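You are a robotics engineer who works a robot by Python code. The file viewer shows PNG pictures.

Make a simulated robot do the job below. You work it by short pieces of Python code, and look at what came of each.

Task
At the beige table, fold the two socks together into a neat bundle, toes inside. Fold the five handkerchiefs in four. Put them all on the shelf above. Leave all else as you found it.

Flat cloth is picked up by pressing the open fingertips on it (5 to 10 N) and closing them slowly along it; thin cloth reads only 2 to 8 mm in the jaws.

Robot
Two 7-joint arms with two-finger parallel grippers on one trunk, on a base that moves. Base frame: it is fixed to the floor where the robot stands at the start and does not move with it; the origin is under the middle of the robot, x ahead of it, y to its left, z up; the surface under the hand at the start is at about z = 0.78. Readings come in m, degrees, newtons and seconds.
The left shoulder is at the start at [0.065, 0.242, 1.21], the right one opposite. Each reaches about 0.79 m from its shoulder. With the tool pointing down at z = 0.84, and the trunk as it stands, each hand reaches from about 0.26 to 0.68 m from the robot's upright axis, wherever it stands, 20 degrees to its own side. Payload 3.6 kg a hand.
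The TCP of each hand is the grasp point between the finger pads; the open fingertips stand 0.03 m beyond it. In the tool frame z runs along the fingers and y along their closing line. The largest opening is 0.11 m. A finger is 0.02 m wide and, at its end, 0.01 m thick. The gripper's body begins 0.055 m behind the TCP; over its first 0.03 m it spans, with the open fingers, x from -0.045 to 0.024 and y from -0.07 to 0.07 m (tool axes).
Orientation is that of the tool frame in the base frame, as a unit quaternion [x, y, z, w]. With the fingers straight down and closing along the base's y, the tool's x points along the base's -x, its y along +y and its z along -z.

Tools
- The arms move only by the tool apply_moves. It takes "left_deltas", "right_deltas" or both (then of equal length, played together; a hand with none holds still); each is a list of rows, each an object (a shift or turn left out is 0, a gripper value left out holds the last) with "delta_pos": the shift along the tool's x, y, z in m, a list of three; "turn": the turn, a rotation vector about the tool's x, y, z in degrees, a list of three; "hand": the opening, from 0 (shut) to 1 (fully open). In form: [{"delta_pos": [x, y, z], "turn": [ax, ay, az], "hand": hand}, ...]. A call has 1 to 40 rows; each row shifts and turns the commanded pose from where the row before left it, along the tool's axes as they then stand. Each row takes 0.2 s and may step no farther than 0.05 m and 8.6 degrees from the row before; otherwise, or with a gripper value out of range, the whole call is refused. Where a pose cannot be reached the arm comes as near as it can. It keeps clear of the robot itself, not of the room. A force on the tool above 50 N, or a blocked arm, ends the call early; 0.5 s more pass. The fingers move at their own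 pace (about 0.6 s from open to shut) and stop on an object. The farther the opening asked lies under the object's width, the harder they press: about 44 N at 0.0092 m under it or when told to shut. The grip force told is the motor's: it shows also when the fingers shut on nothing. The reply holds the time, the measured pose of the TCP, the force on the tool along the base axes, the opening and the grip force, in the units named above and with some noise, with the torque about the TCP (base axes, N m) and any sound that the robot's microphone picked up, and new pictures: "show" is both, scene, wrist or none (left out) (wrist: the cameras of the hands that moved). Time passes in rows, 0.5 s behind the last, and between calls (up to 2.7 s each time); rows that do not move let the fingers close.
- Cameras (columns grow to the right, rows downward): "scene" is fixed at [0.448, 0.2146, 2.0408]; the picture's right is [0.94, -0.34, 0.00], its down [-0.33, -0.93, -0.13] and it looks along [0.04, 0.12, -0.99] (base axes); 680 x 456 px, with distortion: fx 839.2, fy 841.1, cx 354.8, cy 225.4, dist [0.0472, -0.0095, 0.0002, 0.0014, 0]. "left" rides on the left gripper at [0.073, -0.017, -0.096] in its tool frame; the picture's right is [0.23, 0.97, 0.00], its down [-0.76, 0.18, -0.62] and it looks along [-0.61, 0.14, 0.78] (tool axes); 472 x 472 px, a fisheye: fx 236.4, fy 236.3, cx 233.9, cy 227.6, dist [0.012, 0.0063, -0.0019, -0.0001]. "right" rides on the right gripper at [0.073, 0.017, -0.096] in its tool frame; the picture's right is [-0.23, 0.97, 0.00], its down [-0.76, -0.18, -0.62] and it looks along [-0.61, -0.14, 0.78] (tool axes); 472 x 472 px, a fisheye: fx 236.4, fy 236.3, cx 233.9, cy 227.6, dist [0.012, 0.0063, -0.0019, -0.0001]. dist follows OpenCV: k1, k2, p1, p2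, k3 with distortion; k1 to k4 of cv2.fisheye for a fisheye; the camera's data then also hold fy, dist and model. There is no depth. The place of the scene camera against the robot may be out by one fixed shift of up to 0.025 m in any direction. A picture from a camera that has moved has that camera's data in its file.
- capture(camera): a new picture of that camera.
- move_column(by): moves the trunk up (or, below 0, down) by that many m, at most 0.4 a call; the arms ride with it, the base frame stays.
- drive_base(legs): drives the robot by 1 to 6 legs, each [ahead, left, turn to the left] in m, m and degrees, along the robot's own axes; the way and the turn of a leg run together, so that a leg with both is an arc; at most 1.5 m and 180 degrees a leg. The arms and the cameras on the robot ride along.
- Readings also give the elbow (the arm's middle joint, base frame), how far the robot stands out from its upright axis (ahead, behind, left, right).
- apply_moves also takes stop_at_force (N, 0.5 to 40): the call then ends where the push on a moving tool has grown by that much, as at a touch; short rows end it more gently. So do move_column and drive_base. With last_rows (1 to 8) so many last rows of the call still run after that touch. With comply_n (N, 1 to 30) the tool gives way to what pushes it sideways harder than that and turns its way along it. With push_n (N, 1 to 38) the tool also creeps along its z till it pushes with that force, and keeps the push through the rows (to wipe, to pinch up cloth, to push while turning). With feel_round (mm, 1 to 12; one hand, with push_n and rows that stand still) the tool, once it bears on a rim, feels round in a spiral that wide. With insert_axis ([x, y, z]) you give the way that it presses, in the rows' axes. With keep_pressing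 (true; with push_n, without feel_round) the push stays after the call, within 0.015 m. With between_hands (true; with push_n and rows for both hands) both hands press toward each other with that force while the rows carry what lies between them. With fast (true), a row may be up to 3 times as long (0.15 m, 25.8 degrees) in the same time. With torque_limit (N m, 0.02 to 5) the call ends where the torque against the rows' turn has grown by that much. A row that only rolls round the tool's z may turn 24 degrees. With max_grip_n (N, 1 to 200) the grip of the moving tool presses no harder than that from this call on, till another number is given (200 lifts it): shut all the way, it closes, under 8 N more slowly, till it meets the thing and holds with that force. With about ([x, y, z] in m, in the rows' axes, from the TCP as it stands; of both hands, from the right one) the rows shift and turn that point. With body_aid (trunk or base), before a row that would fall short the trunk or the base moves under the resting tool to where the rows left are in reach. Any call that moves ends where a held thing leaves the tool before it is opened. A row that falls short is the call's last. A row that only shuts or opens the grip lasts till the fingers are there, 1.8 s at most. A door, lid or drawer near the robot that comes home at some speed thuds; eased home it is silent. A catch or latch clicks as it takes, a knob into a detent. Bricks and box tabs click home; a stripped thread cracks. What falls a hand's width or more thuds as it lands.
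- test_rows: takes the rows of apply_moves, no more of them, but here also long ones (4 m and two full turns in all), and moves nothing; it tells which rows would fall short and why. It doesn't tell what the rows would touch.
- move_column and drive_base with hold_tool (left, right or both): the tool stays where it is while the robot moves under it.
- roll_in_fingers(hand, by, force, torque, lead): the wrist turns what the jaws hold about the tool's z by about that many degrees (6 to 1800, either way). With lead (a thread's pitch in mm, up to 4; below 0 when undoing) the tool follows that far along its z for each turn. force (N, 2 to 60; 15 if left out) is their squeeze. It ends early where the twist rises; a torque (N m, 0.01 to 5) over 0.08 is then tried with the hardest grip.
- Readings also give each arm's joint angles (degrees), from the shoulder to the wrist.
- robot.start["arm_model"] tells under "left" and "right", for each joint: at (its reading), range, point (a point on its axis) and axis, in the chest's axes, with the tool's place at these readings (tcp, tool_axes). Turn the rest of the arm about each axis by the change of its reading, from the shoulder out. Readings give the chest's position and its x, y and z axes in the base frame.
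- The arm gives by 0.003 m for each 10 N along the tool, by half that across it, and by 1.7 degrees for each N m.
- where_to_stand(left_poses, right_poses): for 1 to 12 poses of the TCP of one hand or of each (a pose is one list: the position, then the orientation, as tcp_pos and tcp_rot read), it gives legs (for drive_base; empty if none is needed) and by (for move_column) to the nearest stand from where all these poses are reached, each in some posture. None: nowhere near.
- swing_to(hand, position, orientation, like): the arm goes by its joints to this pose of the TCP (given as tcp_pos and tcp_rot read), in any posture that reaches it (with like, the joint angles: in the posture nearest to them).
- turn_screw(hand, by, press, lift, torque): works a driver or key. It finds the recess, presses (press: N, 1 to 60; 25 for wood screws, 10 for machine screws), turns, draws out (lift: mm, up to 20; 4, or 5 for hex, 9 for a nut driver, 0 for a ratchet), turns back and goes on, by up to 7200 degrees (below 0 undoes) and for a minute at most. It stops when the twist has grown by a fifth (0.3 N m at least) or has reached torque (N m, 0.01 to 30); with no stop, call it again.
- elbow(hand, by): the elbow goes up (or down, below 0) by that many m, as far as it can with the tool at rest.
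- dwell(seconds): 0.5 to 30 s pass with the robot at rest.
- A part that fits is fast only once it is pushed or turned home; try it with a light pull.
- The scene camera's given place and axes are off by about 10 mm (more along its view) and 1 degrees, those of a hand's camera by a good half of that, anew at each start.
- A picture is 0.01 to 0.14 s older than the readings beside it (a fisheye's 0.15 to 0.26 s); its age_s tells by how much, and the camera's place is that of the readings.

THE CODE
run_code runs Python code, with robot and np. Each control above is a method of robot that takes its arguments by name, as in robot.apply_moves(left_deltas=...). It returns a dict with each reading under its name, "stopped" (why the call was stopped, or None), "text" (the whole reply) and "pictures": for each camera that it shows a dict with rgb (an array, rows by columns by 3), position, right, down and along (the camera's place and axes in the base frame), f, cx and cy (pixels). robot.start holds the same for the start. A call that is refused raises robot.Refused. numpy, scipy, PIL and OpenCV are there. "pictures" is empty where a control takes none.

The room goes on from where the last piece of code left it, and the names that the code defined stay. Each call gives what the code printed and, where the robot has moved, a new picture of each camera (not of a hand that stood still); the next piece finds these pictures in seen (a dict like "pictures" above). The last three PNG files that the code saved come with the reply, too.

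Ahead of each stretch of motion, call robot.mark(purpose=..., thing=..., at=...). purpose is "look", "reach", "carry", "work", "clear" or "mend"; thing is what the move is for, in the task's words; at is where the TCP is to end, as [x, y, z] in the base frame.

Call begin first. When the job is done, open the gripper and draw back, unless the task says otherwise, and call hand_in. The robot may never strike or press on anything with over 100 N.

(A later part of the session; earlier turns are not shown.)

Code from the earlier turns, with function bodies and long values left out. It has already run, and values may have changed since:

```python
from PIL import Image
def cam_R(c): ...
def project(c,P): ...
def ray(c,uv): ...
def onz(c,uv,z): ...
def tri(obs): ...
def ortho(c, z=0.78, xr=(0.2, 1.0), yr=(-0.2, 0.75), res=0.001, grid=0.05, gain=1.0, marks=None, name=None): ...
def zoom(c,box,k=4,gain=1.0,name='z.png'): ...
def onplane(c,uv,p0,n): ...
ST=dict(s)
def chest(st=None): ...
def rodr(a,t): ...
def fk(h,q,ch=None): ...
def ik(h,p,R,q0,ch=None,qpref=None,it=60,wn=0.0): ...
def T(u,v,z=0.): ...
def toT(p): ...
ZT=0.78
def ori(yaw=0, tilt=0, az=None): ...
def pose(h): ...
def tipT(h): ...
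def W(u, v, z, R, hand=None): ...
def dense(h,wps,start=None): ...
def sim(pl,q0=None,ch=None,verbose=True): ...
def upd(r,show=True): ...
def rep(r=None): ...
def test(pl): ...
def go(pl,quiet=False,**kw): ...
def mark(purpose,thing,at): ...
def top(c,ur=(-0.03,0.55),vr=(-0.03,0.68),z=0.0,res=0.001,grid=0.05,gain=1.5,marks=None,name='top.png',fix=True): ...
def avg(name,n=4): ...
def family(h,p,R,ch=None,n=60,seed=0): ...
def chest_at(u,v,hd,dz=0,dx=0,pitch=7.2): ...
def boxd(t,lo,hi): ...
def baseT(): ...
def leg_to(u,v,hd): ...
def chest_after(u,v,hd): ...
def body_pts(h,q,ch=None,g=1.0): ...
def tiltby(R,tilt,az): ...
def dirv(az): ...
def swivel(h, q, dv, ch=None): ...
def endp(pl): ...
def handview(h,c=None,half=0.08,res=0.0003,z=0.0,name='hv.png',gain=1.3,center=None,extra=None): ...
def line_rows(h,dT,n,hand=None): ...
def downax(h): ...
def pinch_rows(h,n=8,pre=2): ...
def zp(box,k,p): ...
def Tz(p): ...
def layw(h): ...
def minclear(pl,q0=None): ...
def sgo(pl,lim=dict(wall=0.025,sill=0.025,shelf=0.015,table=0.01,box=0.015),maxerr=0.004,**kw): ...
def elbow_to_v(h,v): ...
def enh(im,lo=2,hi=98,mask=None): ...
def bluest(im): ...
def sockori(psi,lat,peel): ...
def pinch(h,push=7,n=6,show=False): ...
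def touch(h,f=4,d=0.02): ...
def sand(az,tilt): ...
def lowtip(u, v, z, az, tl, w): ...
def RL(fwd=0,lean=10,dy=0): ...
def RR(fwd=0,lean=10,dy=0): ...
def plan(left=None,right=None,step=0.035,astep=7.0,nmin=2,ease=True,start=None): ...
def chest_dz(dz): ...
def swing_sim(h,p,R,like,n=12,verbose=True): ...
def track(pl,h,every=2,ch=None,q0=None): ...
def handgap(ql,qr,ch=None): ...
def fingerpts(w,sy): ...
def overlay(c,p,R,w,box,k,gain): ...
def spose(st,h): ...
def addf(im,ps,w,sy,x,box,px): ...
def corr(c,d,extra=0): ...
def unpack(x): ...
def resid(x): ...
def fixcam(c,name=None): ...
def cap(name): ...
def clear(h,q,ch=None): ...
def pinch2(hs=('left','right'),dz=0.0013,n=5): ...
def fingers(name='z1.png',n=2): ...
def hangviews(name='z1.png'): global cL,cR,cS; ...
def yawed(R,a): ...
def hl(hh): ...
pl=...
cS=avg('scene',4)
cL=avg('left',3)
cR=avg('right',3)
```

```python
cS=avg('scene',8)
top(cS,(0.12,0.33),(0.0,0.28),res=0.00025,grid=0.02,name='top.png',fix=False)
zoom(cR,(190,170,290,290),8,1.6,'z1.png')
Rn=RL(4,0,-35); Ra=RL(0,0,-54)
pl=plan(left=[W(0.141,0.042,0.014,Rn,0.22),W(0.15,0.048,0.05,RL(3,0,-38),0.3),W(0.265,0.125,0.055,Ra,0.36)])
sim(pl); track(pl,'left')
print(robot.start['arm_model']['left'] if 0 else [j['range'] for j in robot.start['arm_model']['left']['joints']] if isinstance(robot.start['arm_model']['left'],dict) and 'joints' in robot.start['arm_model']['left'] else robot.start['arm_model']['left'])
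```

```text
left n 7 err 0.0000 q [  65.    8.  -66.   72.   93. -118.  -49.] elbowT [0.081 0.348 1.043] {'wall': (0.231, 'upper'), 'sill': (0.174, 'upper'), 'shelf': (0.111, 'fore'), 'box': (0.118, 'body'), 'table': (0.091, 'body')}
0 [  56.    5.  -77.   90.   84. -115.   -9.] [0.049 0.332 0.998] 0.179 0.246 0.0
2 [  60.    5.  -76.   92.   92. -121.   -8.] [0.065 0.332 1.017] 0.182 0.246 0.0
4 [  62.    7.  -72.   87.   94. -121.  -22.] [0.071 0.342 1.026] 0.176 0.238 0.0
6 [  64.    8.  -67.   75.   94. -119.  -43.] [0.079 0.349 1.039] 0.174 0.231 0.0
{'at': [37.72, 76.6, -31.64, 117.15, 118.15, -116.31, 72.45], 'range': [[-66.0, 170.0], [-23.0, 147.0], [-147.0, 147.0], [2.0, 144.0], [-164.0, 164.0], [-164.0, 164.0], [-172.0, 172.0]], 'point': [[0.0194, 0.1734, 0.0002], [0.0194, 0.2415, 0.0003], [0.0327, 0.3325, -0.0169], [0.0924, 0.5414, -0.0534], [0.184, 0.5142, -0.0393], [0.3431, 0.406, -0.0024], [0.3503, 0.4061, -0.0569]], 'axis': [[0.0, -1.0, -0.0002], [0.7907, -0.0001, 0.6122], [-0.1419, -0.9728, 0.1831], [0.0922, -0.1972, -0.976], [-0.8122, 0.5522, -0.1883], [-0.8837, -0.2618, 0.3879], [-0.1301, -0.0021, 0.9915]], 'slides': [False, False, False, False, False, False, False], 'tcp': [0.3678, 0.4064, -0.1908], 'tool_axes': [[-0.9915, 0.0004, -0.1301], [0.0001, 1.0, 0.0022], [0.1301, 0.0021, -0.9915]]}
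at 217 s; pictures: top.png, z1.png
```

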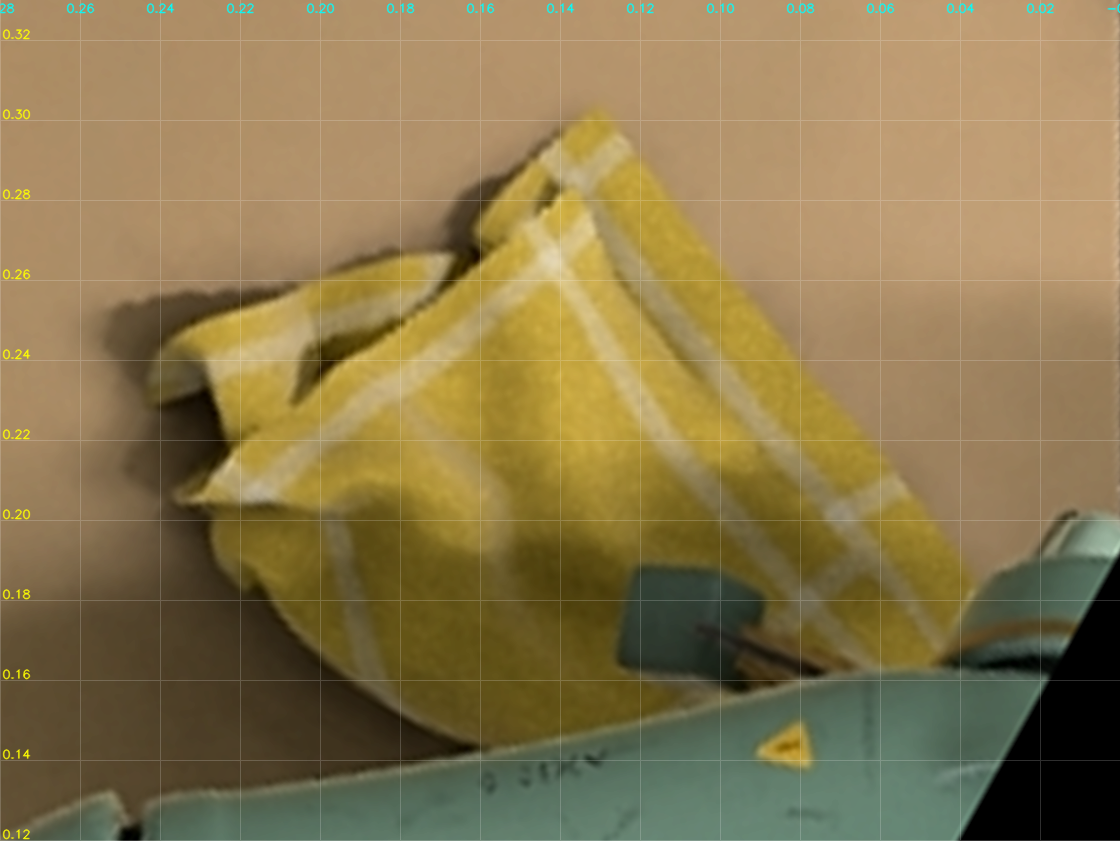

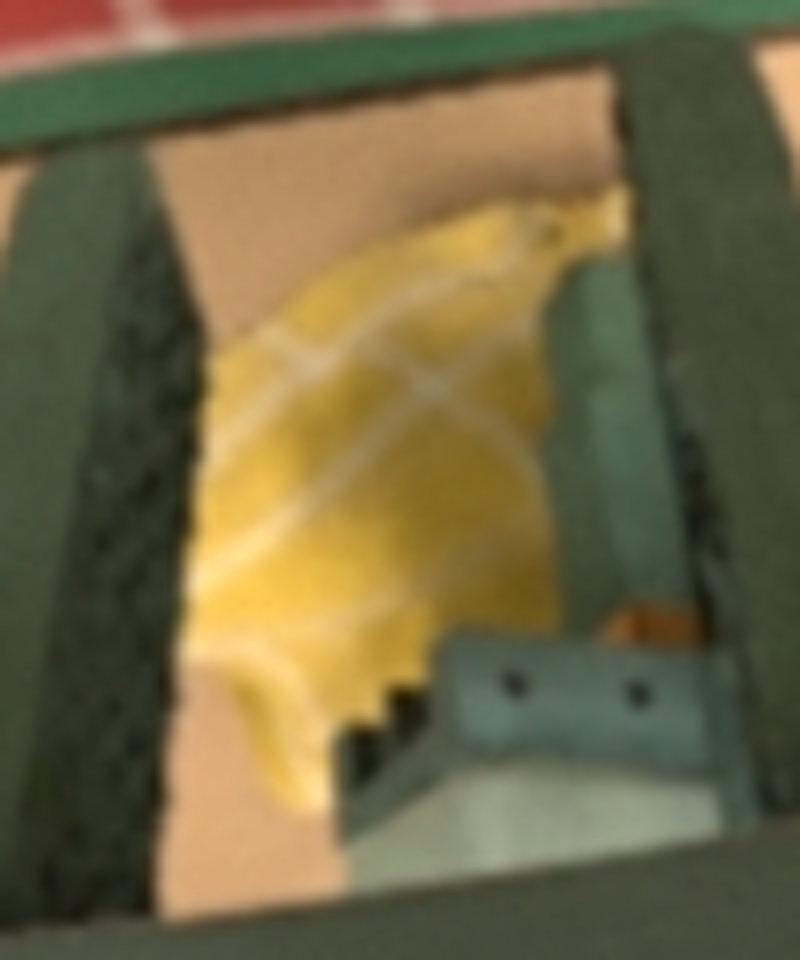

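```python
mark('reach','yellow handkerchief',W(0.270,0.130,0.006,Ra)[0])
pl=plan(left=[W(0.141,0.042,0.013,Rn,0.24),W(0.15,0.048,0.05,RL(3,0,-38),0.3),W(0.262,0.118,0.055,Ra,0.40)],step=0.03)
sgo(pl)
cL=avg('left',3); cS=avg('scene',3)
zoom(cL,(100,0,400,260),4,1.8,'z1.png'); top(cS,(0.05,0.36),(-0.03,0.30),res=0.0004,grid=0.02,name='top.png',fix=False);
```

```text
| left joints allow a turn about the tool's z of: [120.0, -220.0]
  | stops so far: 1
left tip [0.2618 0.1179 0.0549] w 0.0427 F [-0.4, 0.1, -0.1] elbowT [0.083 0.345 1.046] q [66, 7, -67, 72, 93, -117, -48]
right tip [ 0.1503 -0.1306  0.1292] w 0.0334 F [0.0, -0.1, 0.1] elbowT [-0.065 -0.409  1.079] q [47, 60, -46, 122, 110, -98, -10]
at 219 s; pictures: scene, left, z1.png, top.png
```

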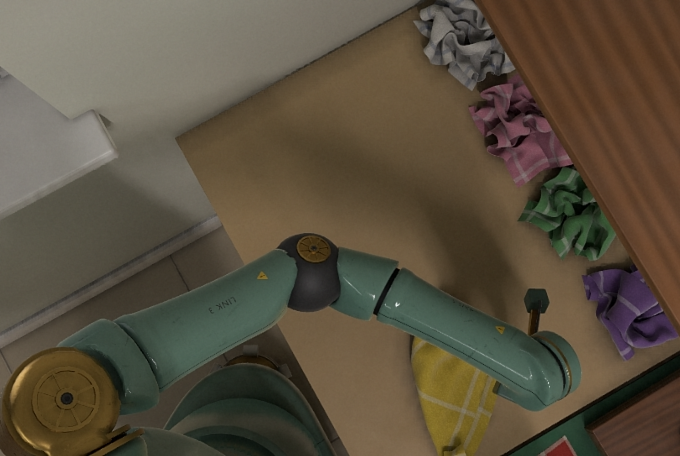

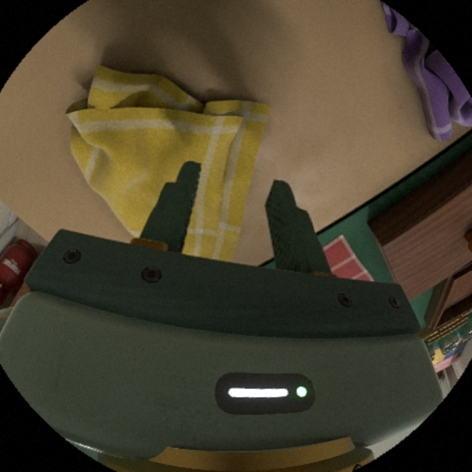

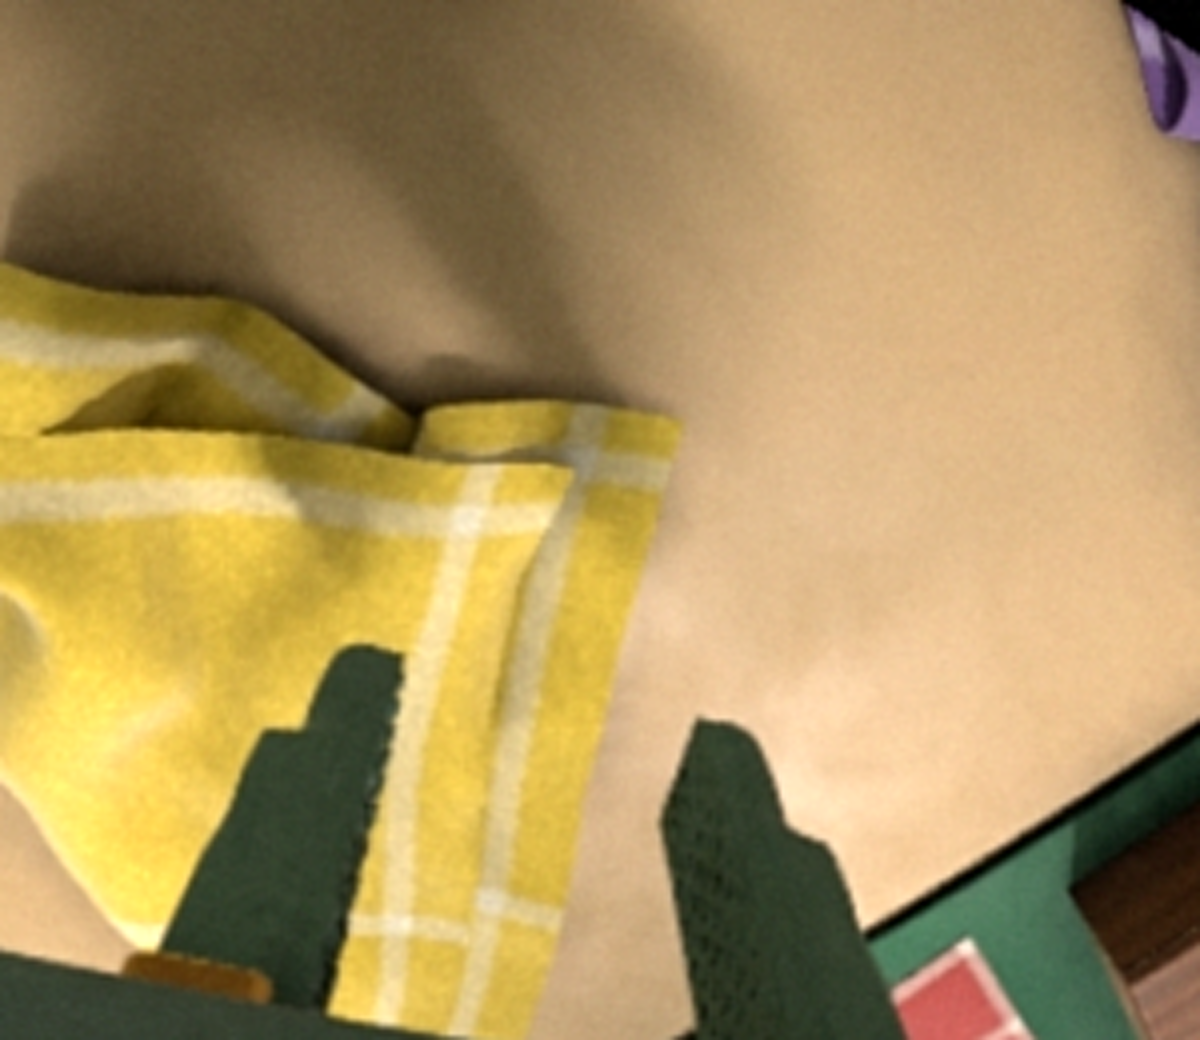

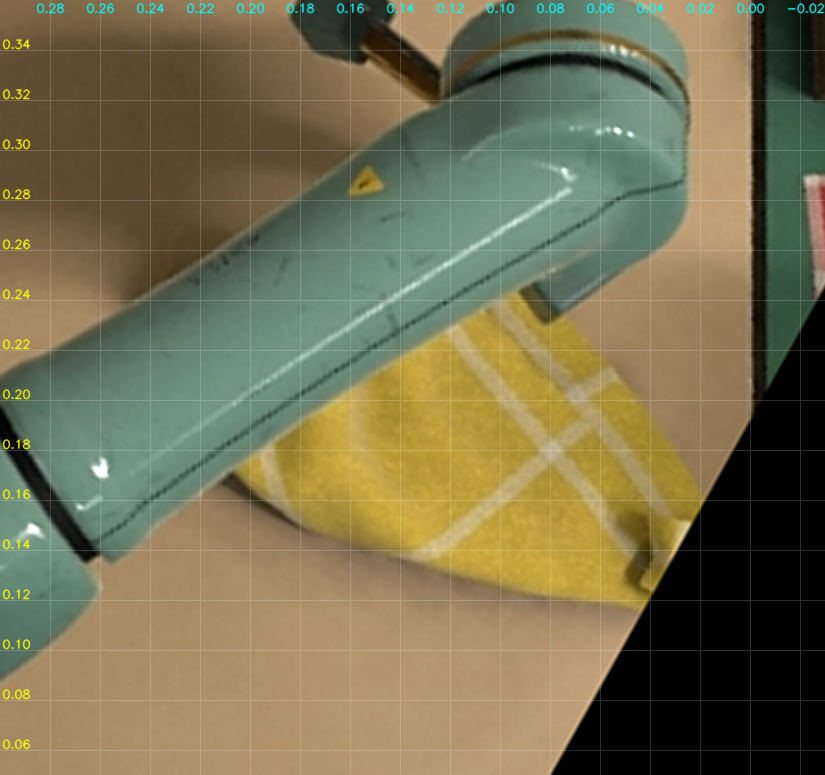

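```python
def spx(c,u,v,z=0): return project(c,T(u,v,ZT+z)[None])[0]
box=(100,0,400,260)
for nm,pL,uv in [('A',(572,468),(0.2815,0.1365)),('Across',(468,522),(0.2665,0.1415)),('B',(683,425),(0.3025,0.130)),('Bcross',(582,465),(0.2845,0.135)),('Amid',(395,925),(0.179,0.0795))]:
    p,res=tri([(cL,zp(box,4,pL)),(cS,spx(cS,*uv))]); print(nm,Tz(p).round(4),np.round(res,4))
cR=avg('right',3); zoom(cR,(190,150,290,290),7,1.6,'z1.png')
zoom(cS,(400,380,520,456),9,1.3,'z2.png');
```

```text
A [ 0.2842  0.1348 -0.0173] [0.0001 0.0001]
Across [0.2655 0.1429 0.0071] [0.0006 0.0006]
B [ 0.3076  0.1266 -0.0261] [0.0011 0.0011]
Bcross [ 0.2867  0.134  -0.0143] [0.0003 0.0003]
Amid [ 0.1792  0.0793 -0.0027] [0.0001 0.0001]
at 219 s; pictures: z1.png, z2.png
```

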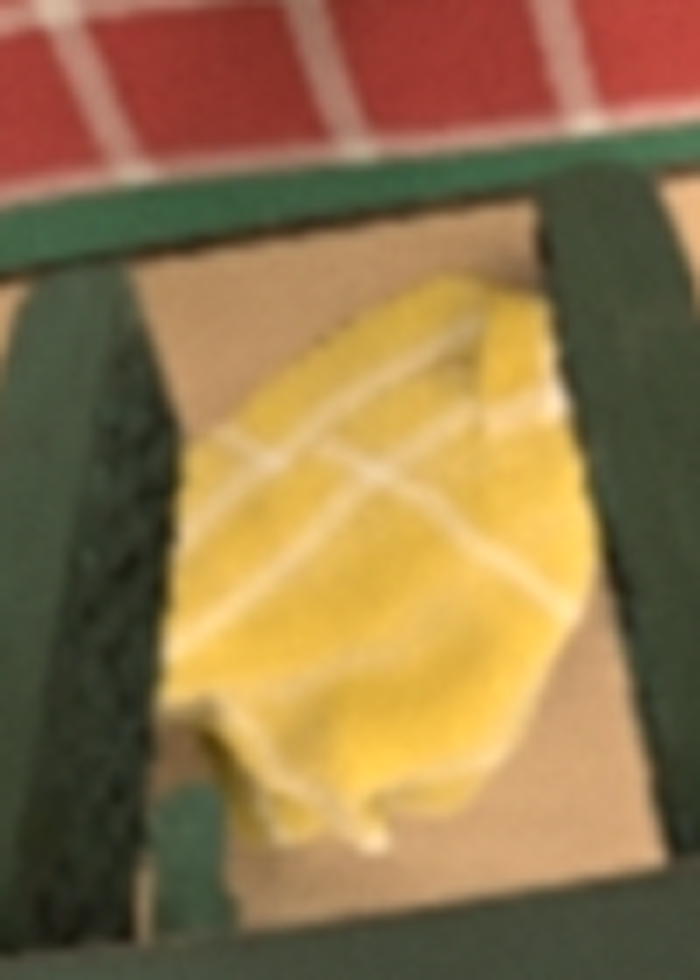

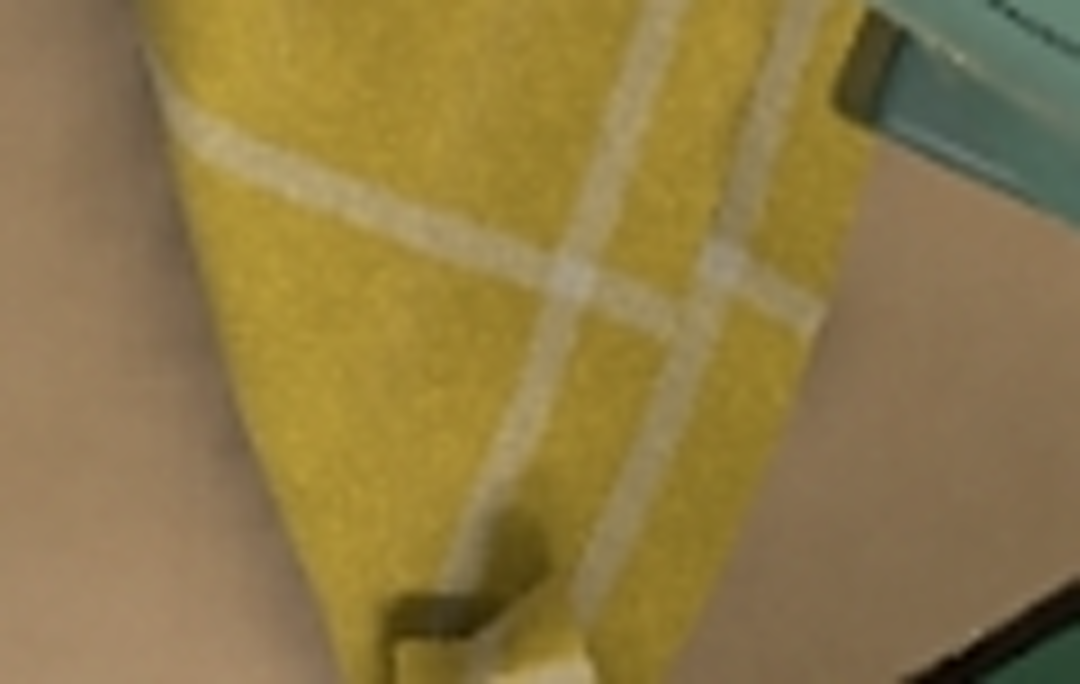

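```python
Ra=RL(3,0,-54)
pl=plan(left=[W(0.2585,0.1295,0.030,Ra,0.30),W(0.258,0.1305,0.010,Ra,0.285)],step=0.02)
sgo(pl,quiet=True)
touch('left',2.5,0.015)
cL=avg('left',3); zoom(cL,(170,100,320,240),7,2.0,'z1.png');
```

```text
left touch: tip [0.2581 0.1309 0.0049] F [-0.2, 0.1, 0.8] stopped
at 221 s; pictures: scene, left, z1.png
```

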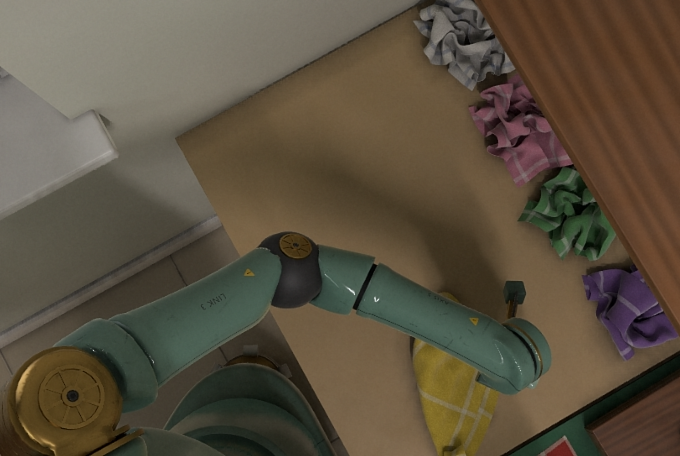

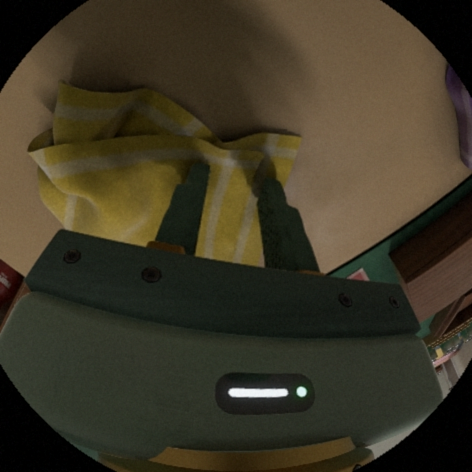

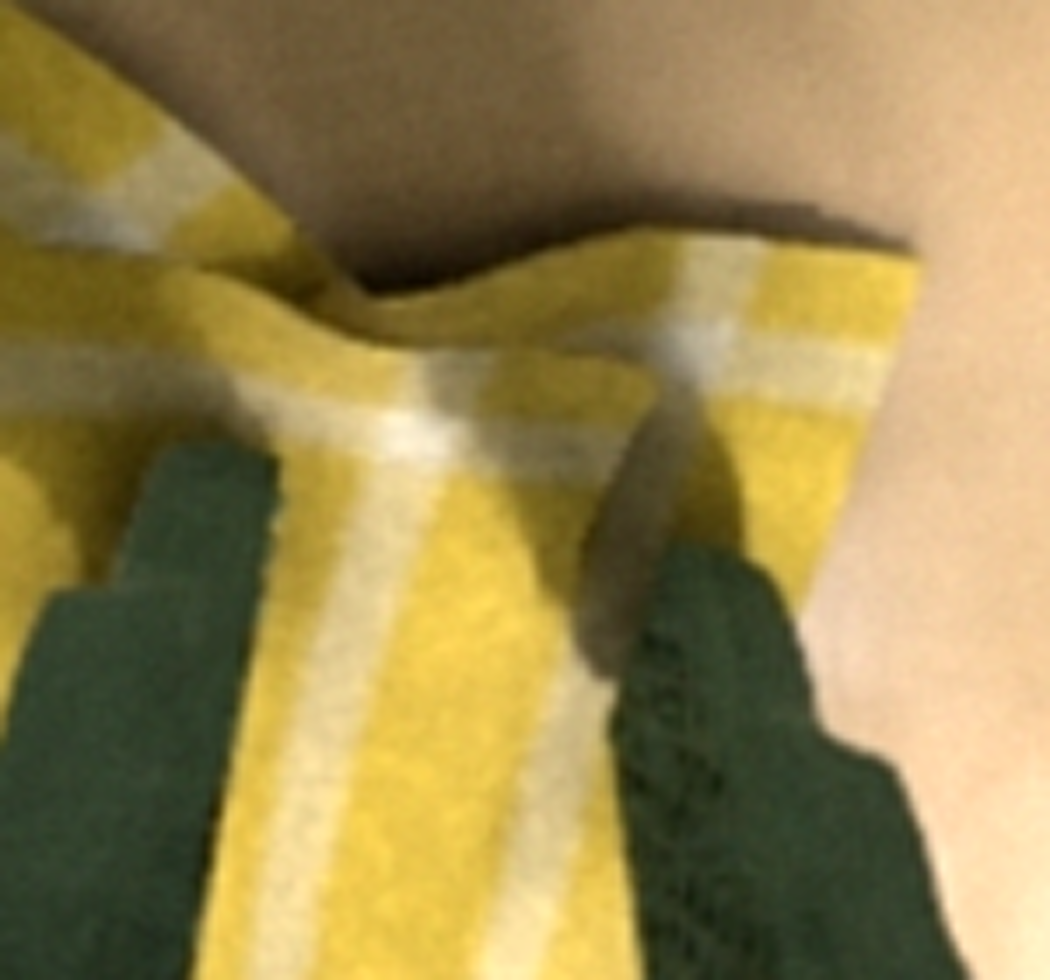

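```python
box=(170,100,320,240)
for nm,p in [('B',(922,260)),('lowedge',(803,610)),('A',(655,370)),('upedge',(578,600)),('upedge2',(560,700)),('upedge3',(480,960)),('BBo',(640,228))]:
    print(nm,Tz(onz(cL,zp(box,7,p),ZT+0.002)).round(4))
top(cL,(0.20,0.33),(0.06,0.20),z=0.002,res=0.00015,grid=0.01,gain=2.0,name='top.png',fix=False);
```

```text
B [0.3074 0.1289 0.002 ]
lowedge [0.2801 0.1075 0.002 ]
A [0.2836 0.1353 0.002 ]
upedge [0.2649 0.1221 0.002 ]
upedge2 [0.257  0.1149 0.002 ]
upedge3 [0.2308 0.0953 0.002 ]
BBo [0.2904 0.146  0.002 ]
at 221 s; pictures: top.png
```

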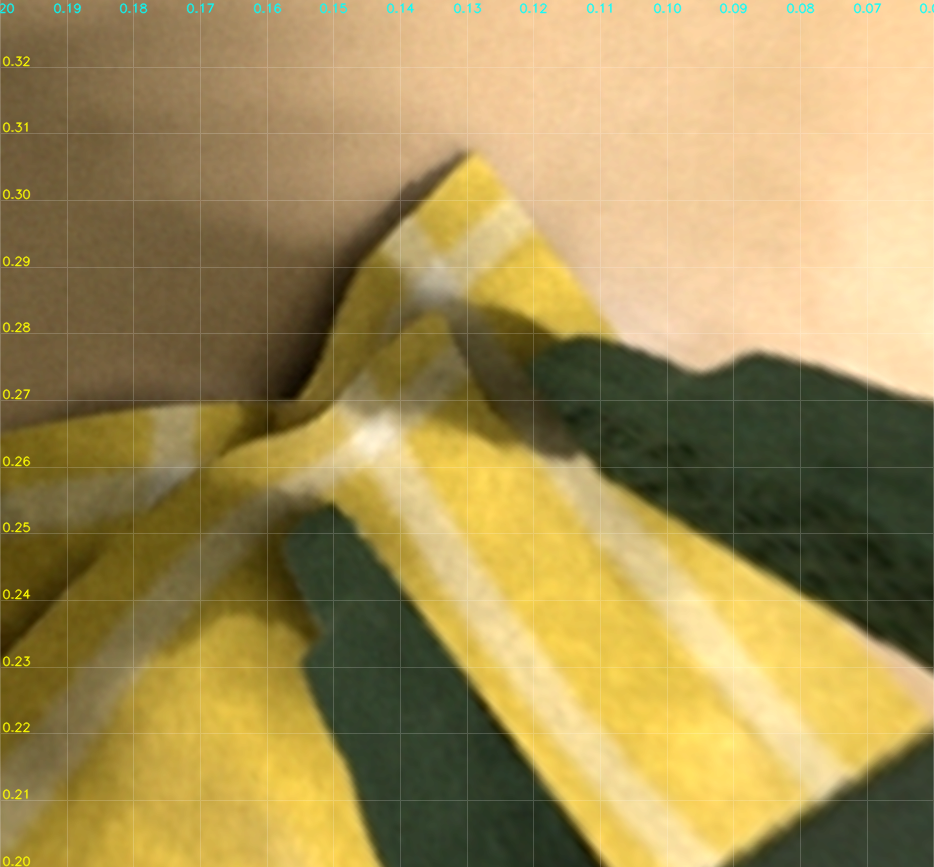

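```python
Rb=RL(0,0,38)
mark('mend','yellow handkerchief',W(0.2851,0.1216,0.002,Rb)[0])
pl=plan(left=[W(0.264,0.124,0.022,RL(2,0,-45),0.27),W(0.282,0.118,0.026,RL(0,0,10),0.25),W(0.2851,0.1216,0.011,Rb,0.235)],astep=8.2)
sim(pl); sgo(pl)
cL=avg('left',3); zoom(cL,(170,90,320,230),7,2.0,'z1.png')
top(cL,(0.22,0.33),(0.07,0.19),z=0.002,res=0.00015,grid=0.01,gain=2.0,name='top.png',fix=False);
```

```text
left n 13 err 0.0001 q [  63.    2.  -64.   58.   83. -108.   30.] elbowT [0.076 0.32  1.034] {'wall': (0.218, 'upper'), 'sill': (0.16, 'upper'), 'shelf': (0.126, 'fore'), 'box': (0.096, 'body'), 'table': (0.083, 'body')}
  | left joints allow a turn about the tool's z of: [200.0, -140.0]
  | stops so far: 1
left tip [0.2853 0.1212 0.0103] w 0.0259 F [-0.8, 0.8, 0.0] elbowT [0.075 0.32  1.033] q [63, 2, -64, 58, 83, -109, 31]
right tip [ 0.1503 -0.1305  0.1293] w 0.0334 F [-0.1, -0.4, -0.1] elbowT [-0.066 -0.409  1.079] q [47, 60, -46, 122, 110, -98, -10]
at 224 s; pictures: scene, left, z1.png, top.png
```

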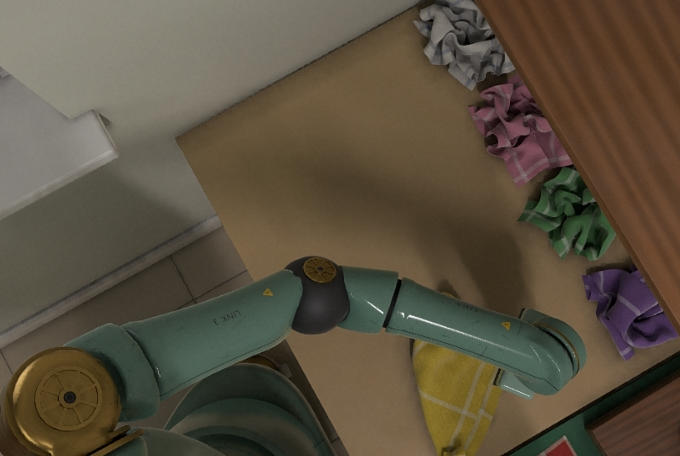

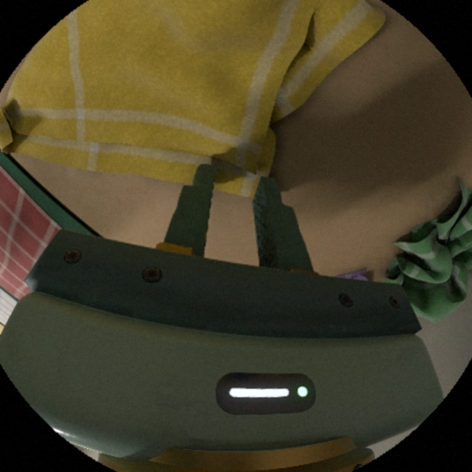

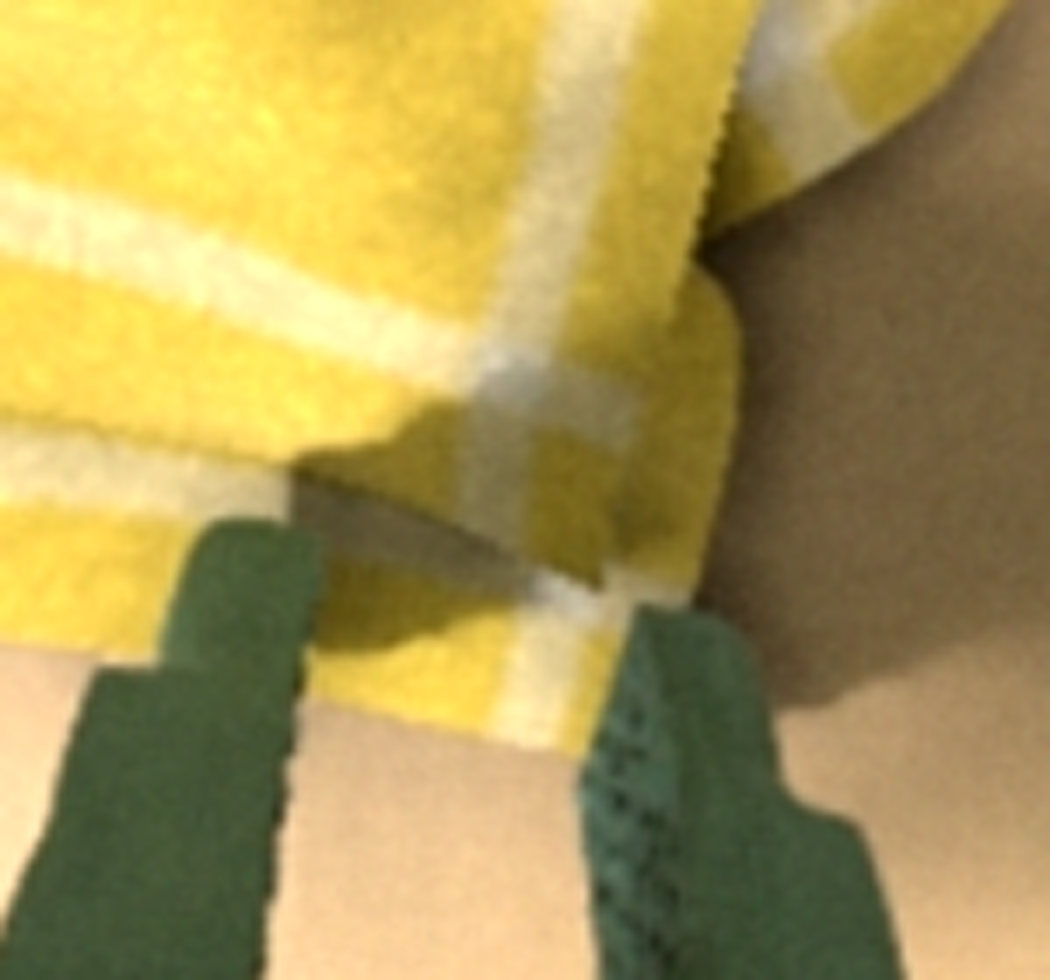

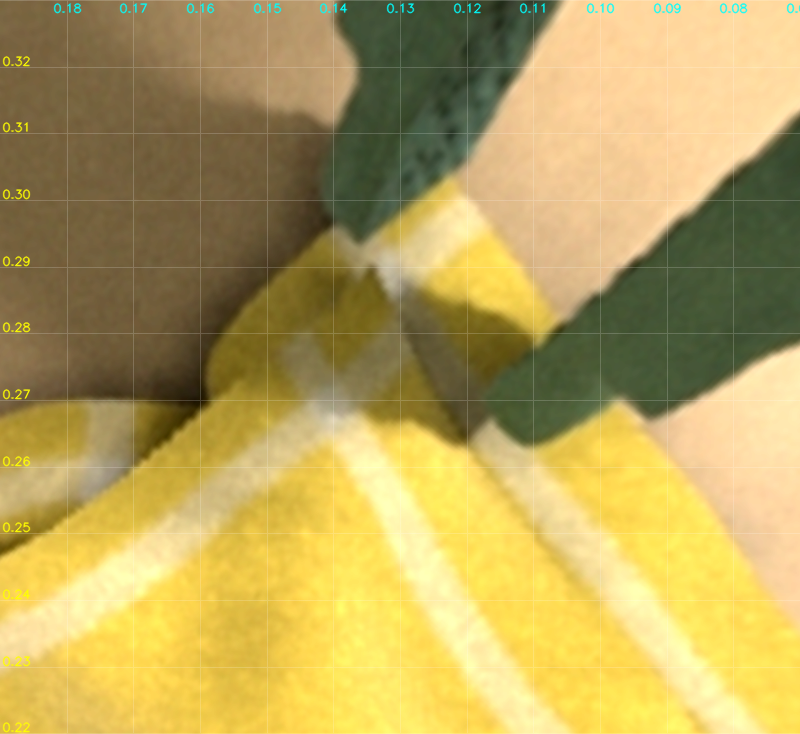

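```python
pl=plan(left=[W(0.2873,0.1182,0.0055,Rb,0.235)],nmin=2); sgo(pl,quiet=True)
touch('left',3,0.012)
pinch2(('left',),dz=0.0015)
cL=avg('left',3); zoom(cL,(170,90,320,230),7,2.0,'z1.png');
```

```text
left touch: tip [0.2874 0.119  0.0021] F [-0.6, 0.3, 1.9] stopped
left pinch: w 0.0 grip 30.4 tip [0.2874 0.1191 0.002 ] F [0.4, 0.4, 3.4] None
took 6.8
at 233 s; pictures: scene, left, z1.png
```

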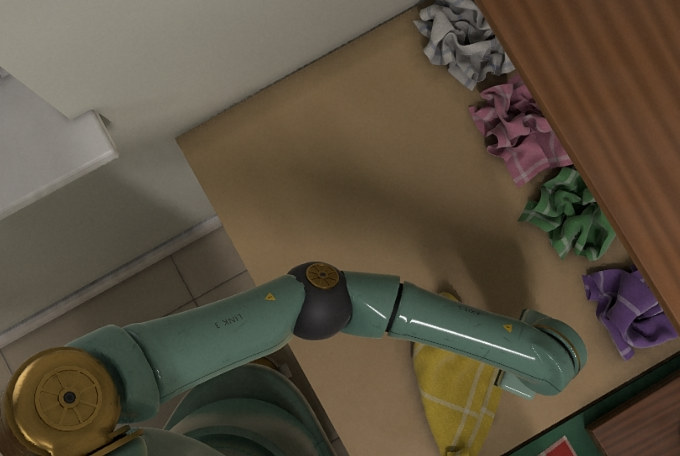

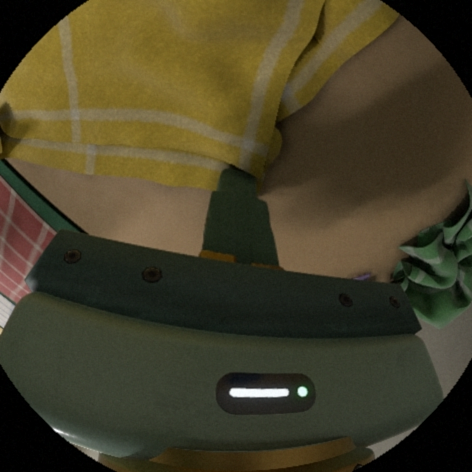

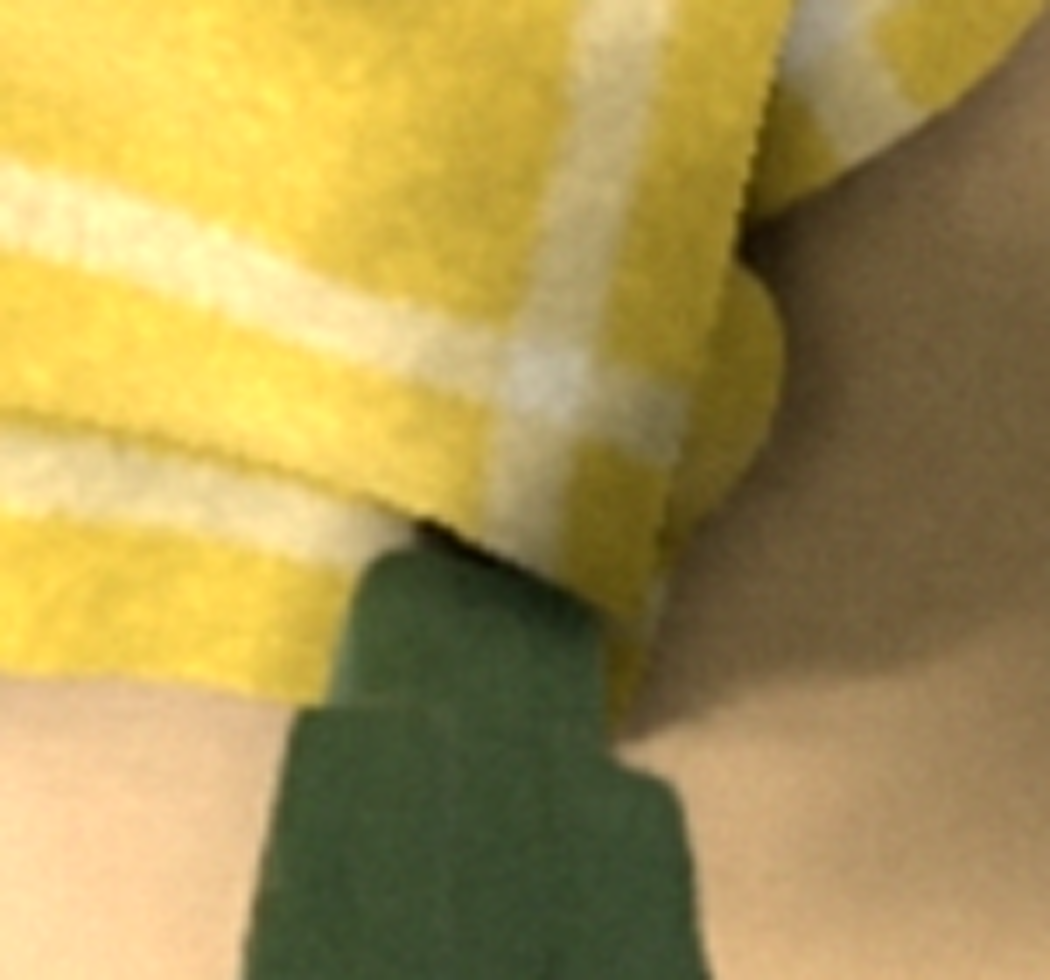

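```python
top(cL,(0.22,0.33),(0.07,0.19),z=0.002,res=0.00015,grid=0.01,gain=2.0,name='top.png',fix=False)
print(pose('left')[1].T@np.array([0,0,1]), ST['left_force'], ST['left_torque'] if 'left_torque' in ST else [k for k in ST if 'left' in k])
```

```text
[ 1.86461719e-03 -7.24239723e-04 -9.99997999e-01] [0.4, 0.4, 3.4] ['left_tcp_pos', 'left_tcp_rot', 'left_force', 'left_ft_torque', 'left_width', 'left_grasp_force', 'left_joint angles', 'left_elbow', 'trunk travel left (down, up)', 'left hand out of reach, approached as far as the arm can', 'the left forearm leant on something, up to 25 N', 'stopped (left hand)', 'the left forearm leant on something, up to 6 N', "left joints allow a turn about the tool's z of", 'stopped in row 7 (left hand)', 'left_mean force', 'stopped in row 5 (left hand)', 'stopped in row 4 (left hand)']
at 233 s; pictures: top.png
```

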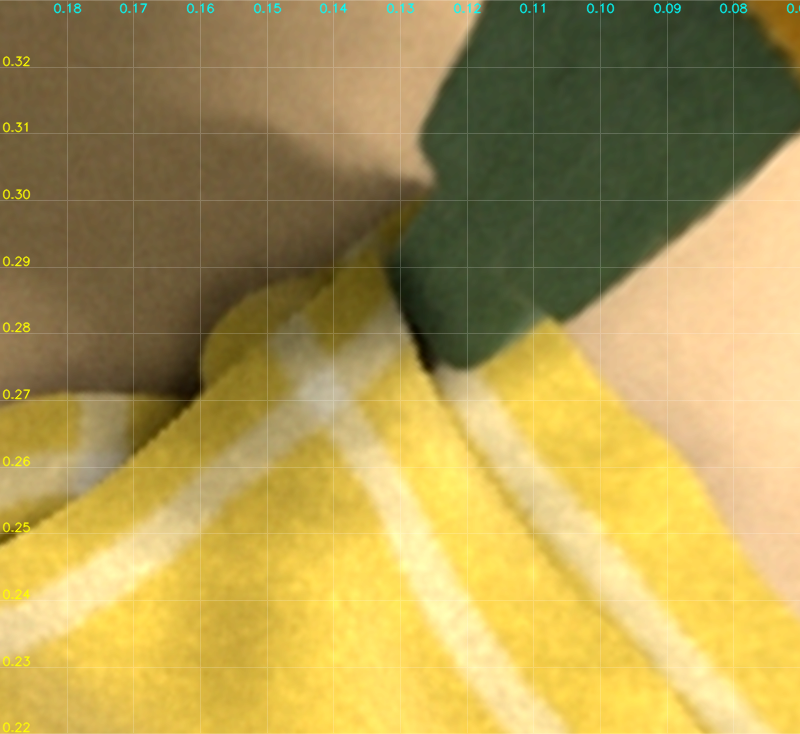

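```python
c0=np.array([0.2874,0.1188]); e=dirv(38); c1=c0-0.014*e
pl=plan(left=[W(*(c0-0.002*e),0.007,Rb,0.05),W(*c1,0.007,Rb,0.41)],nmin=4,ease=False); sgo(pl,quiet=True)
touch('left',3,0.012)
cL=avg('left',2); a=zoom(cL,(150,90,330,230),5,2.0,None)
pinch('left',8,6)
cL=avg('left',3); b=zoom(cL,(150,90,330,230),5,2.0,None); Image.fromarray(np.hstack([a,b])).save('z1.png')
```

```text
left touch: tip [0.2764 0.1094 0.0021] F [-0.7, 0.2, 0.7] stopped
left pinch: w 0.0021 grip 32.9 tip [0.2764 0.1085 0.002 ] F [-1.2, -0.5, 7.6] None
at 239 s; pictures: scene, left, z1.png
```

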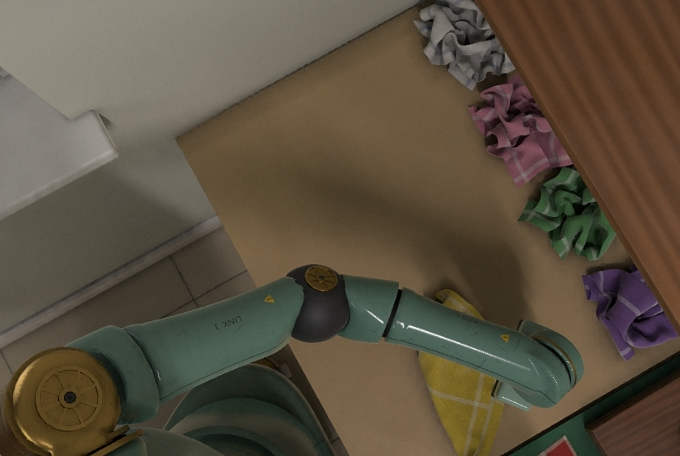

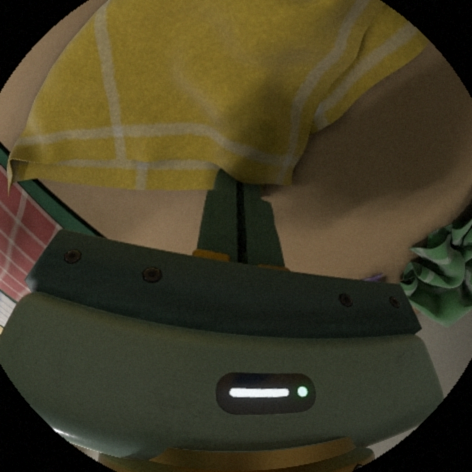

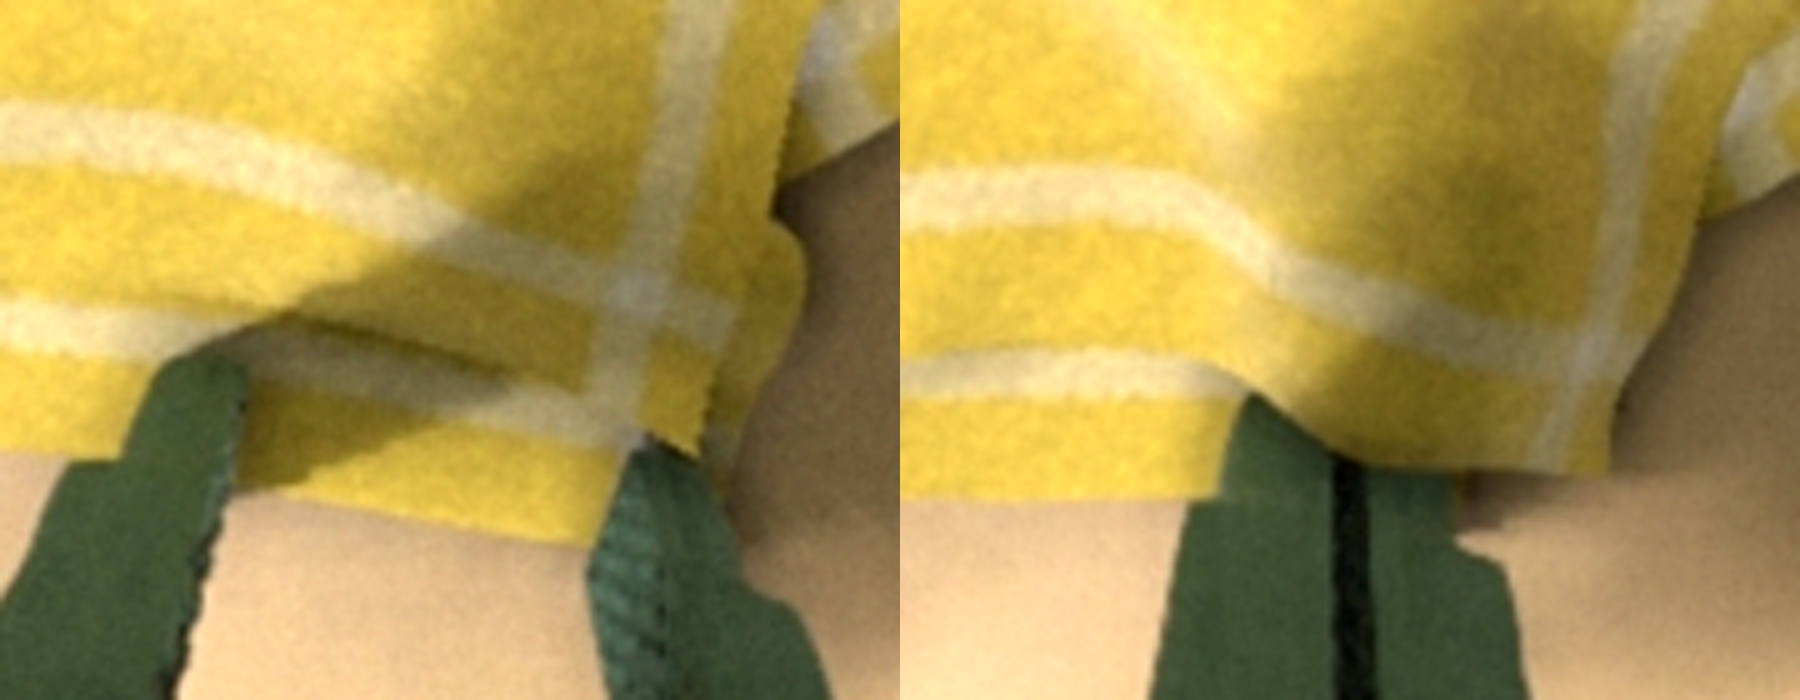

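```python
cS=avg('scene',6); cR=avg('right',4); cL=avg('left',4)
a=zoom(cL,(0,110,110,220),8,1.8,None); b=zoom(cR,(190,160,300,270),8,1.6,None)
Image.fromarray(np.hstack([a,b])).save('z1.png')
top(cS,(0.10,0.30),(-0.03,0.20),res=0.00025,grid=0.02,name='top.png',fix=False);
```

```text
at 239 s; pictures: z1.png, top.png
```

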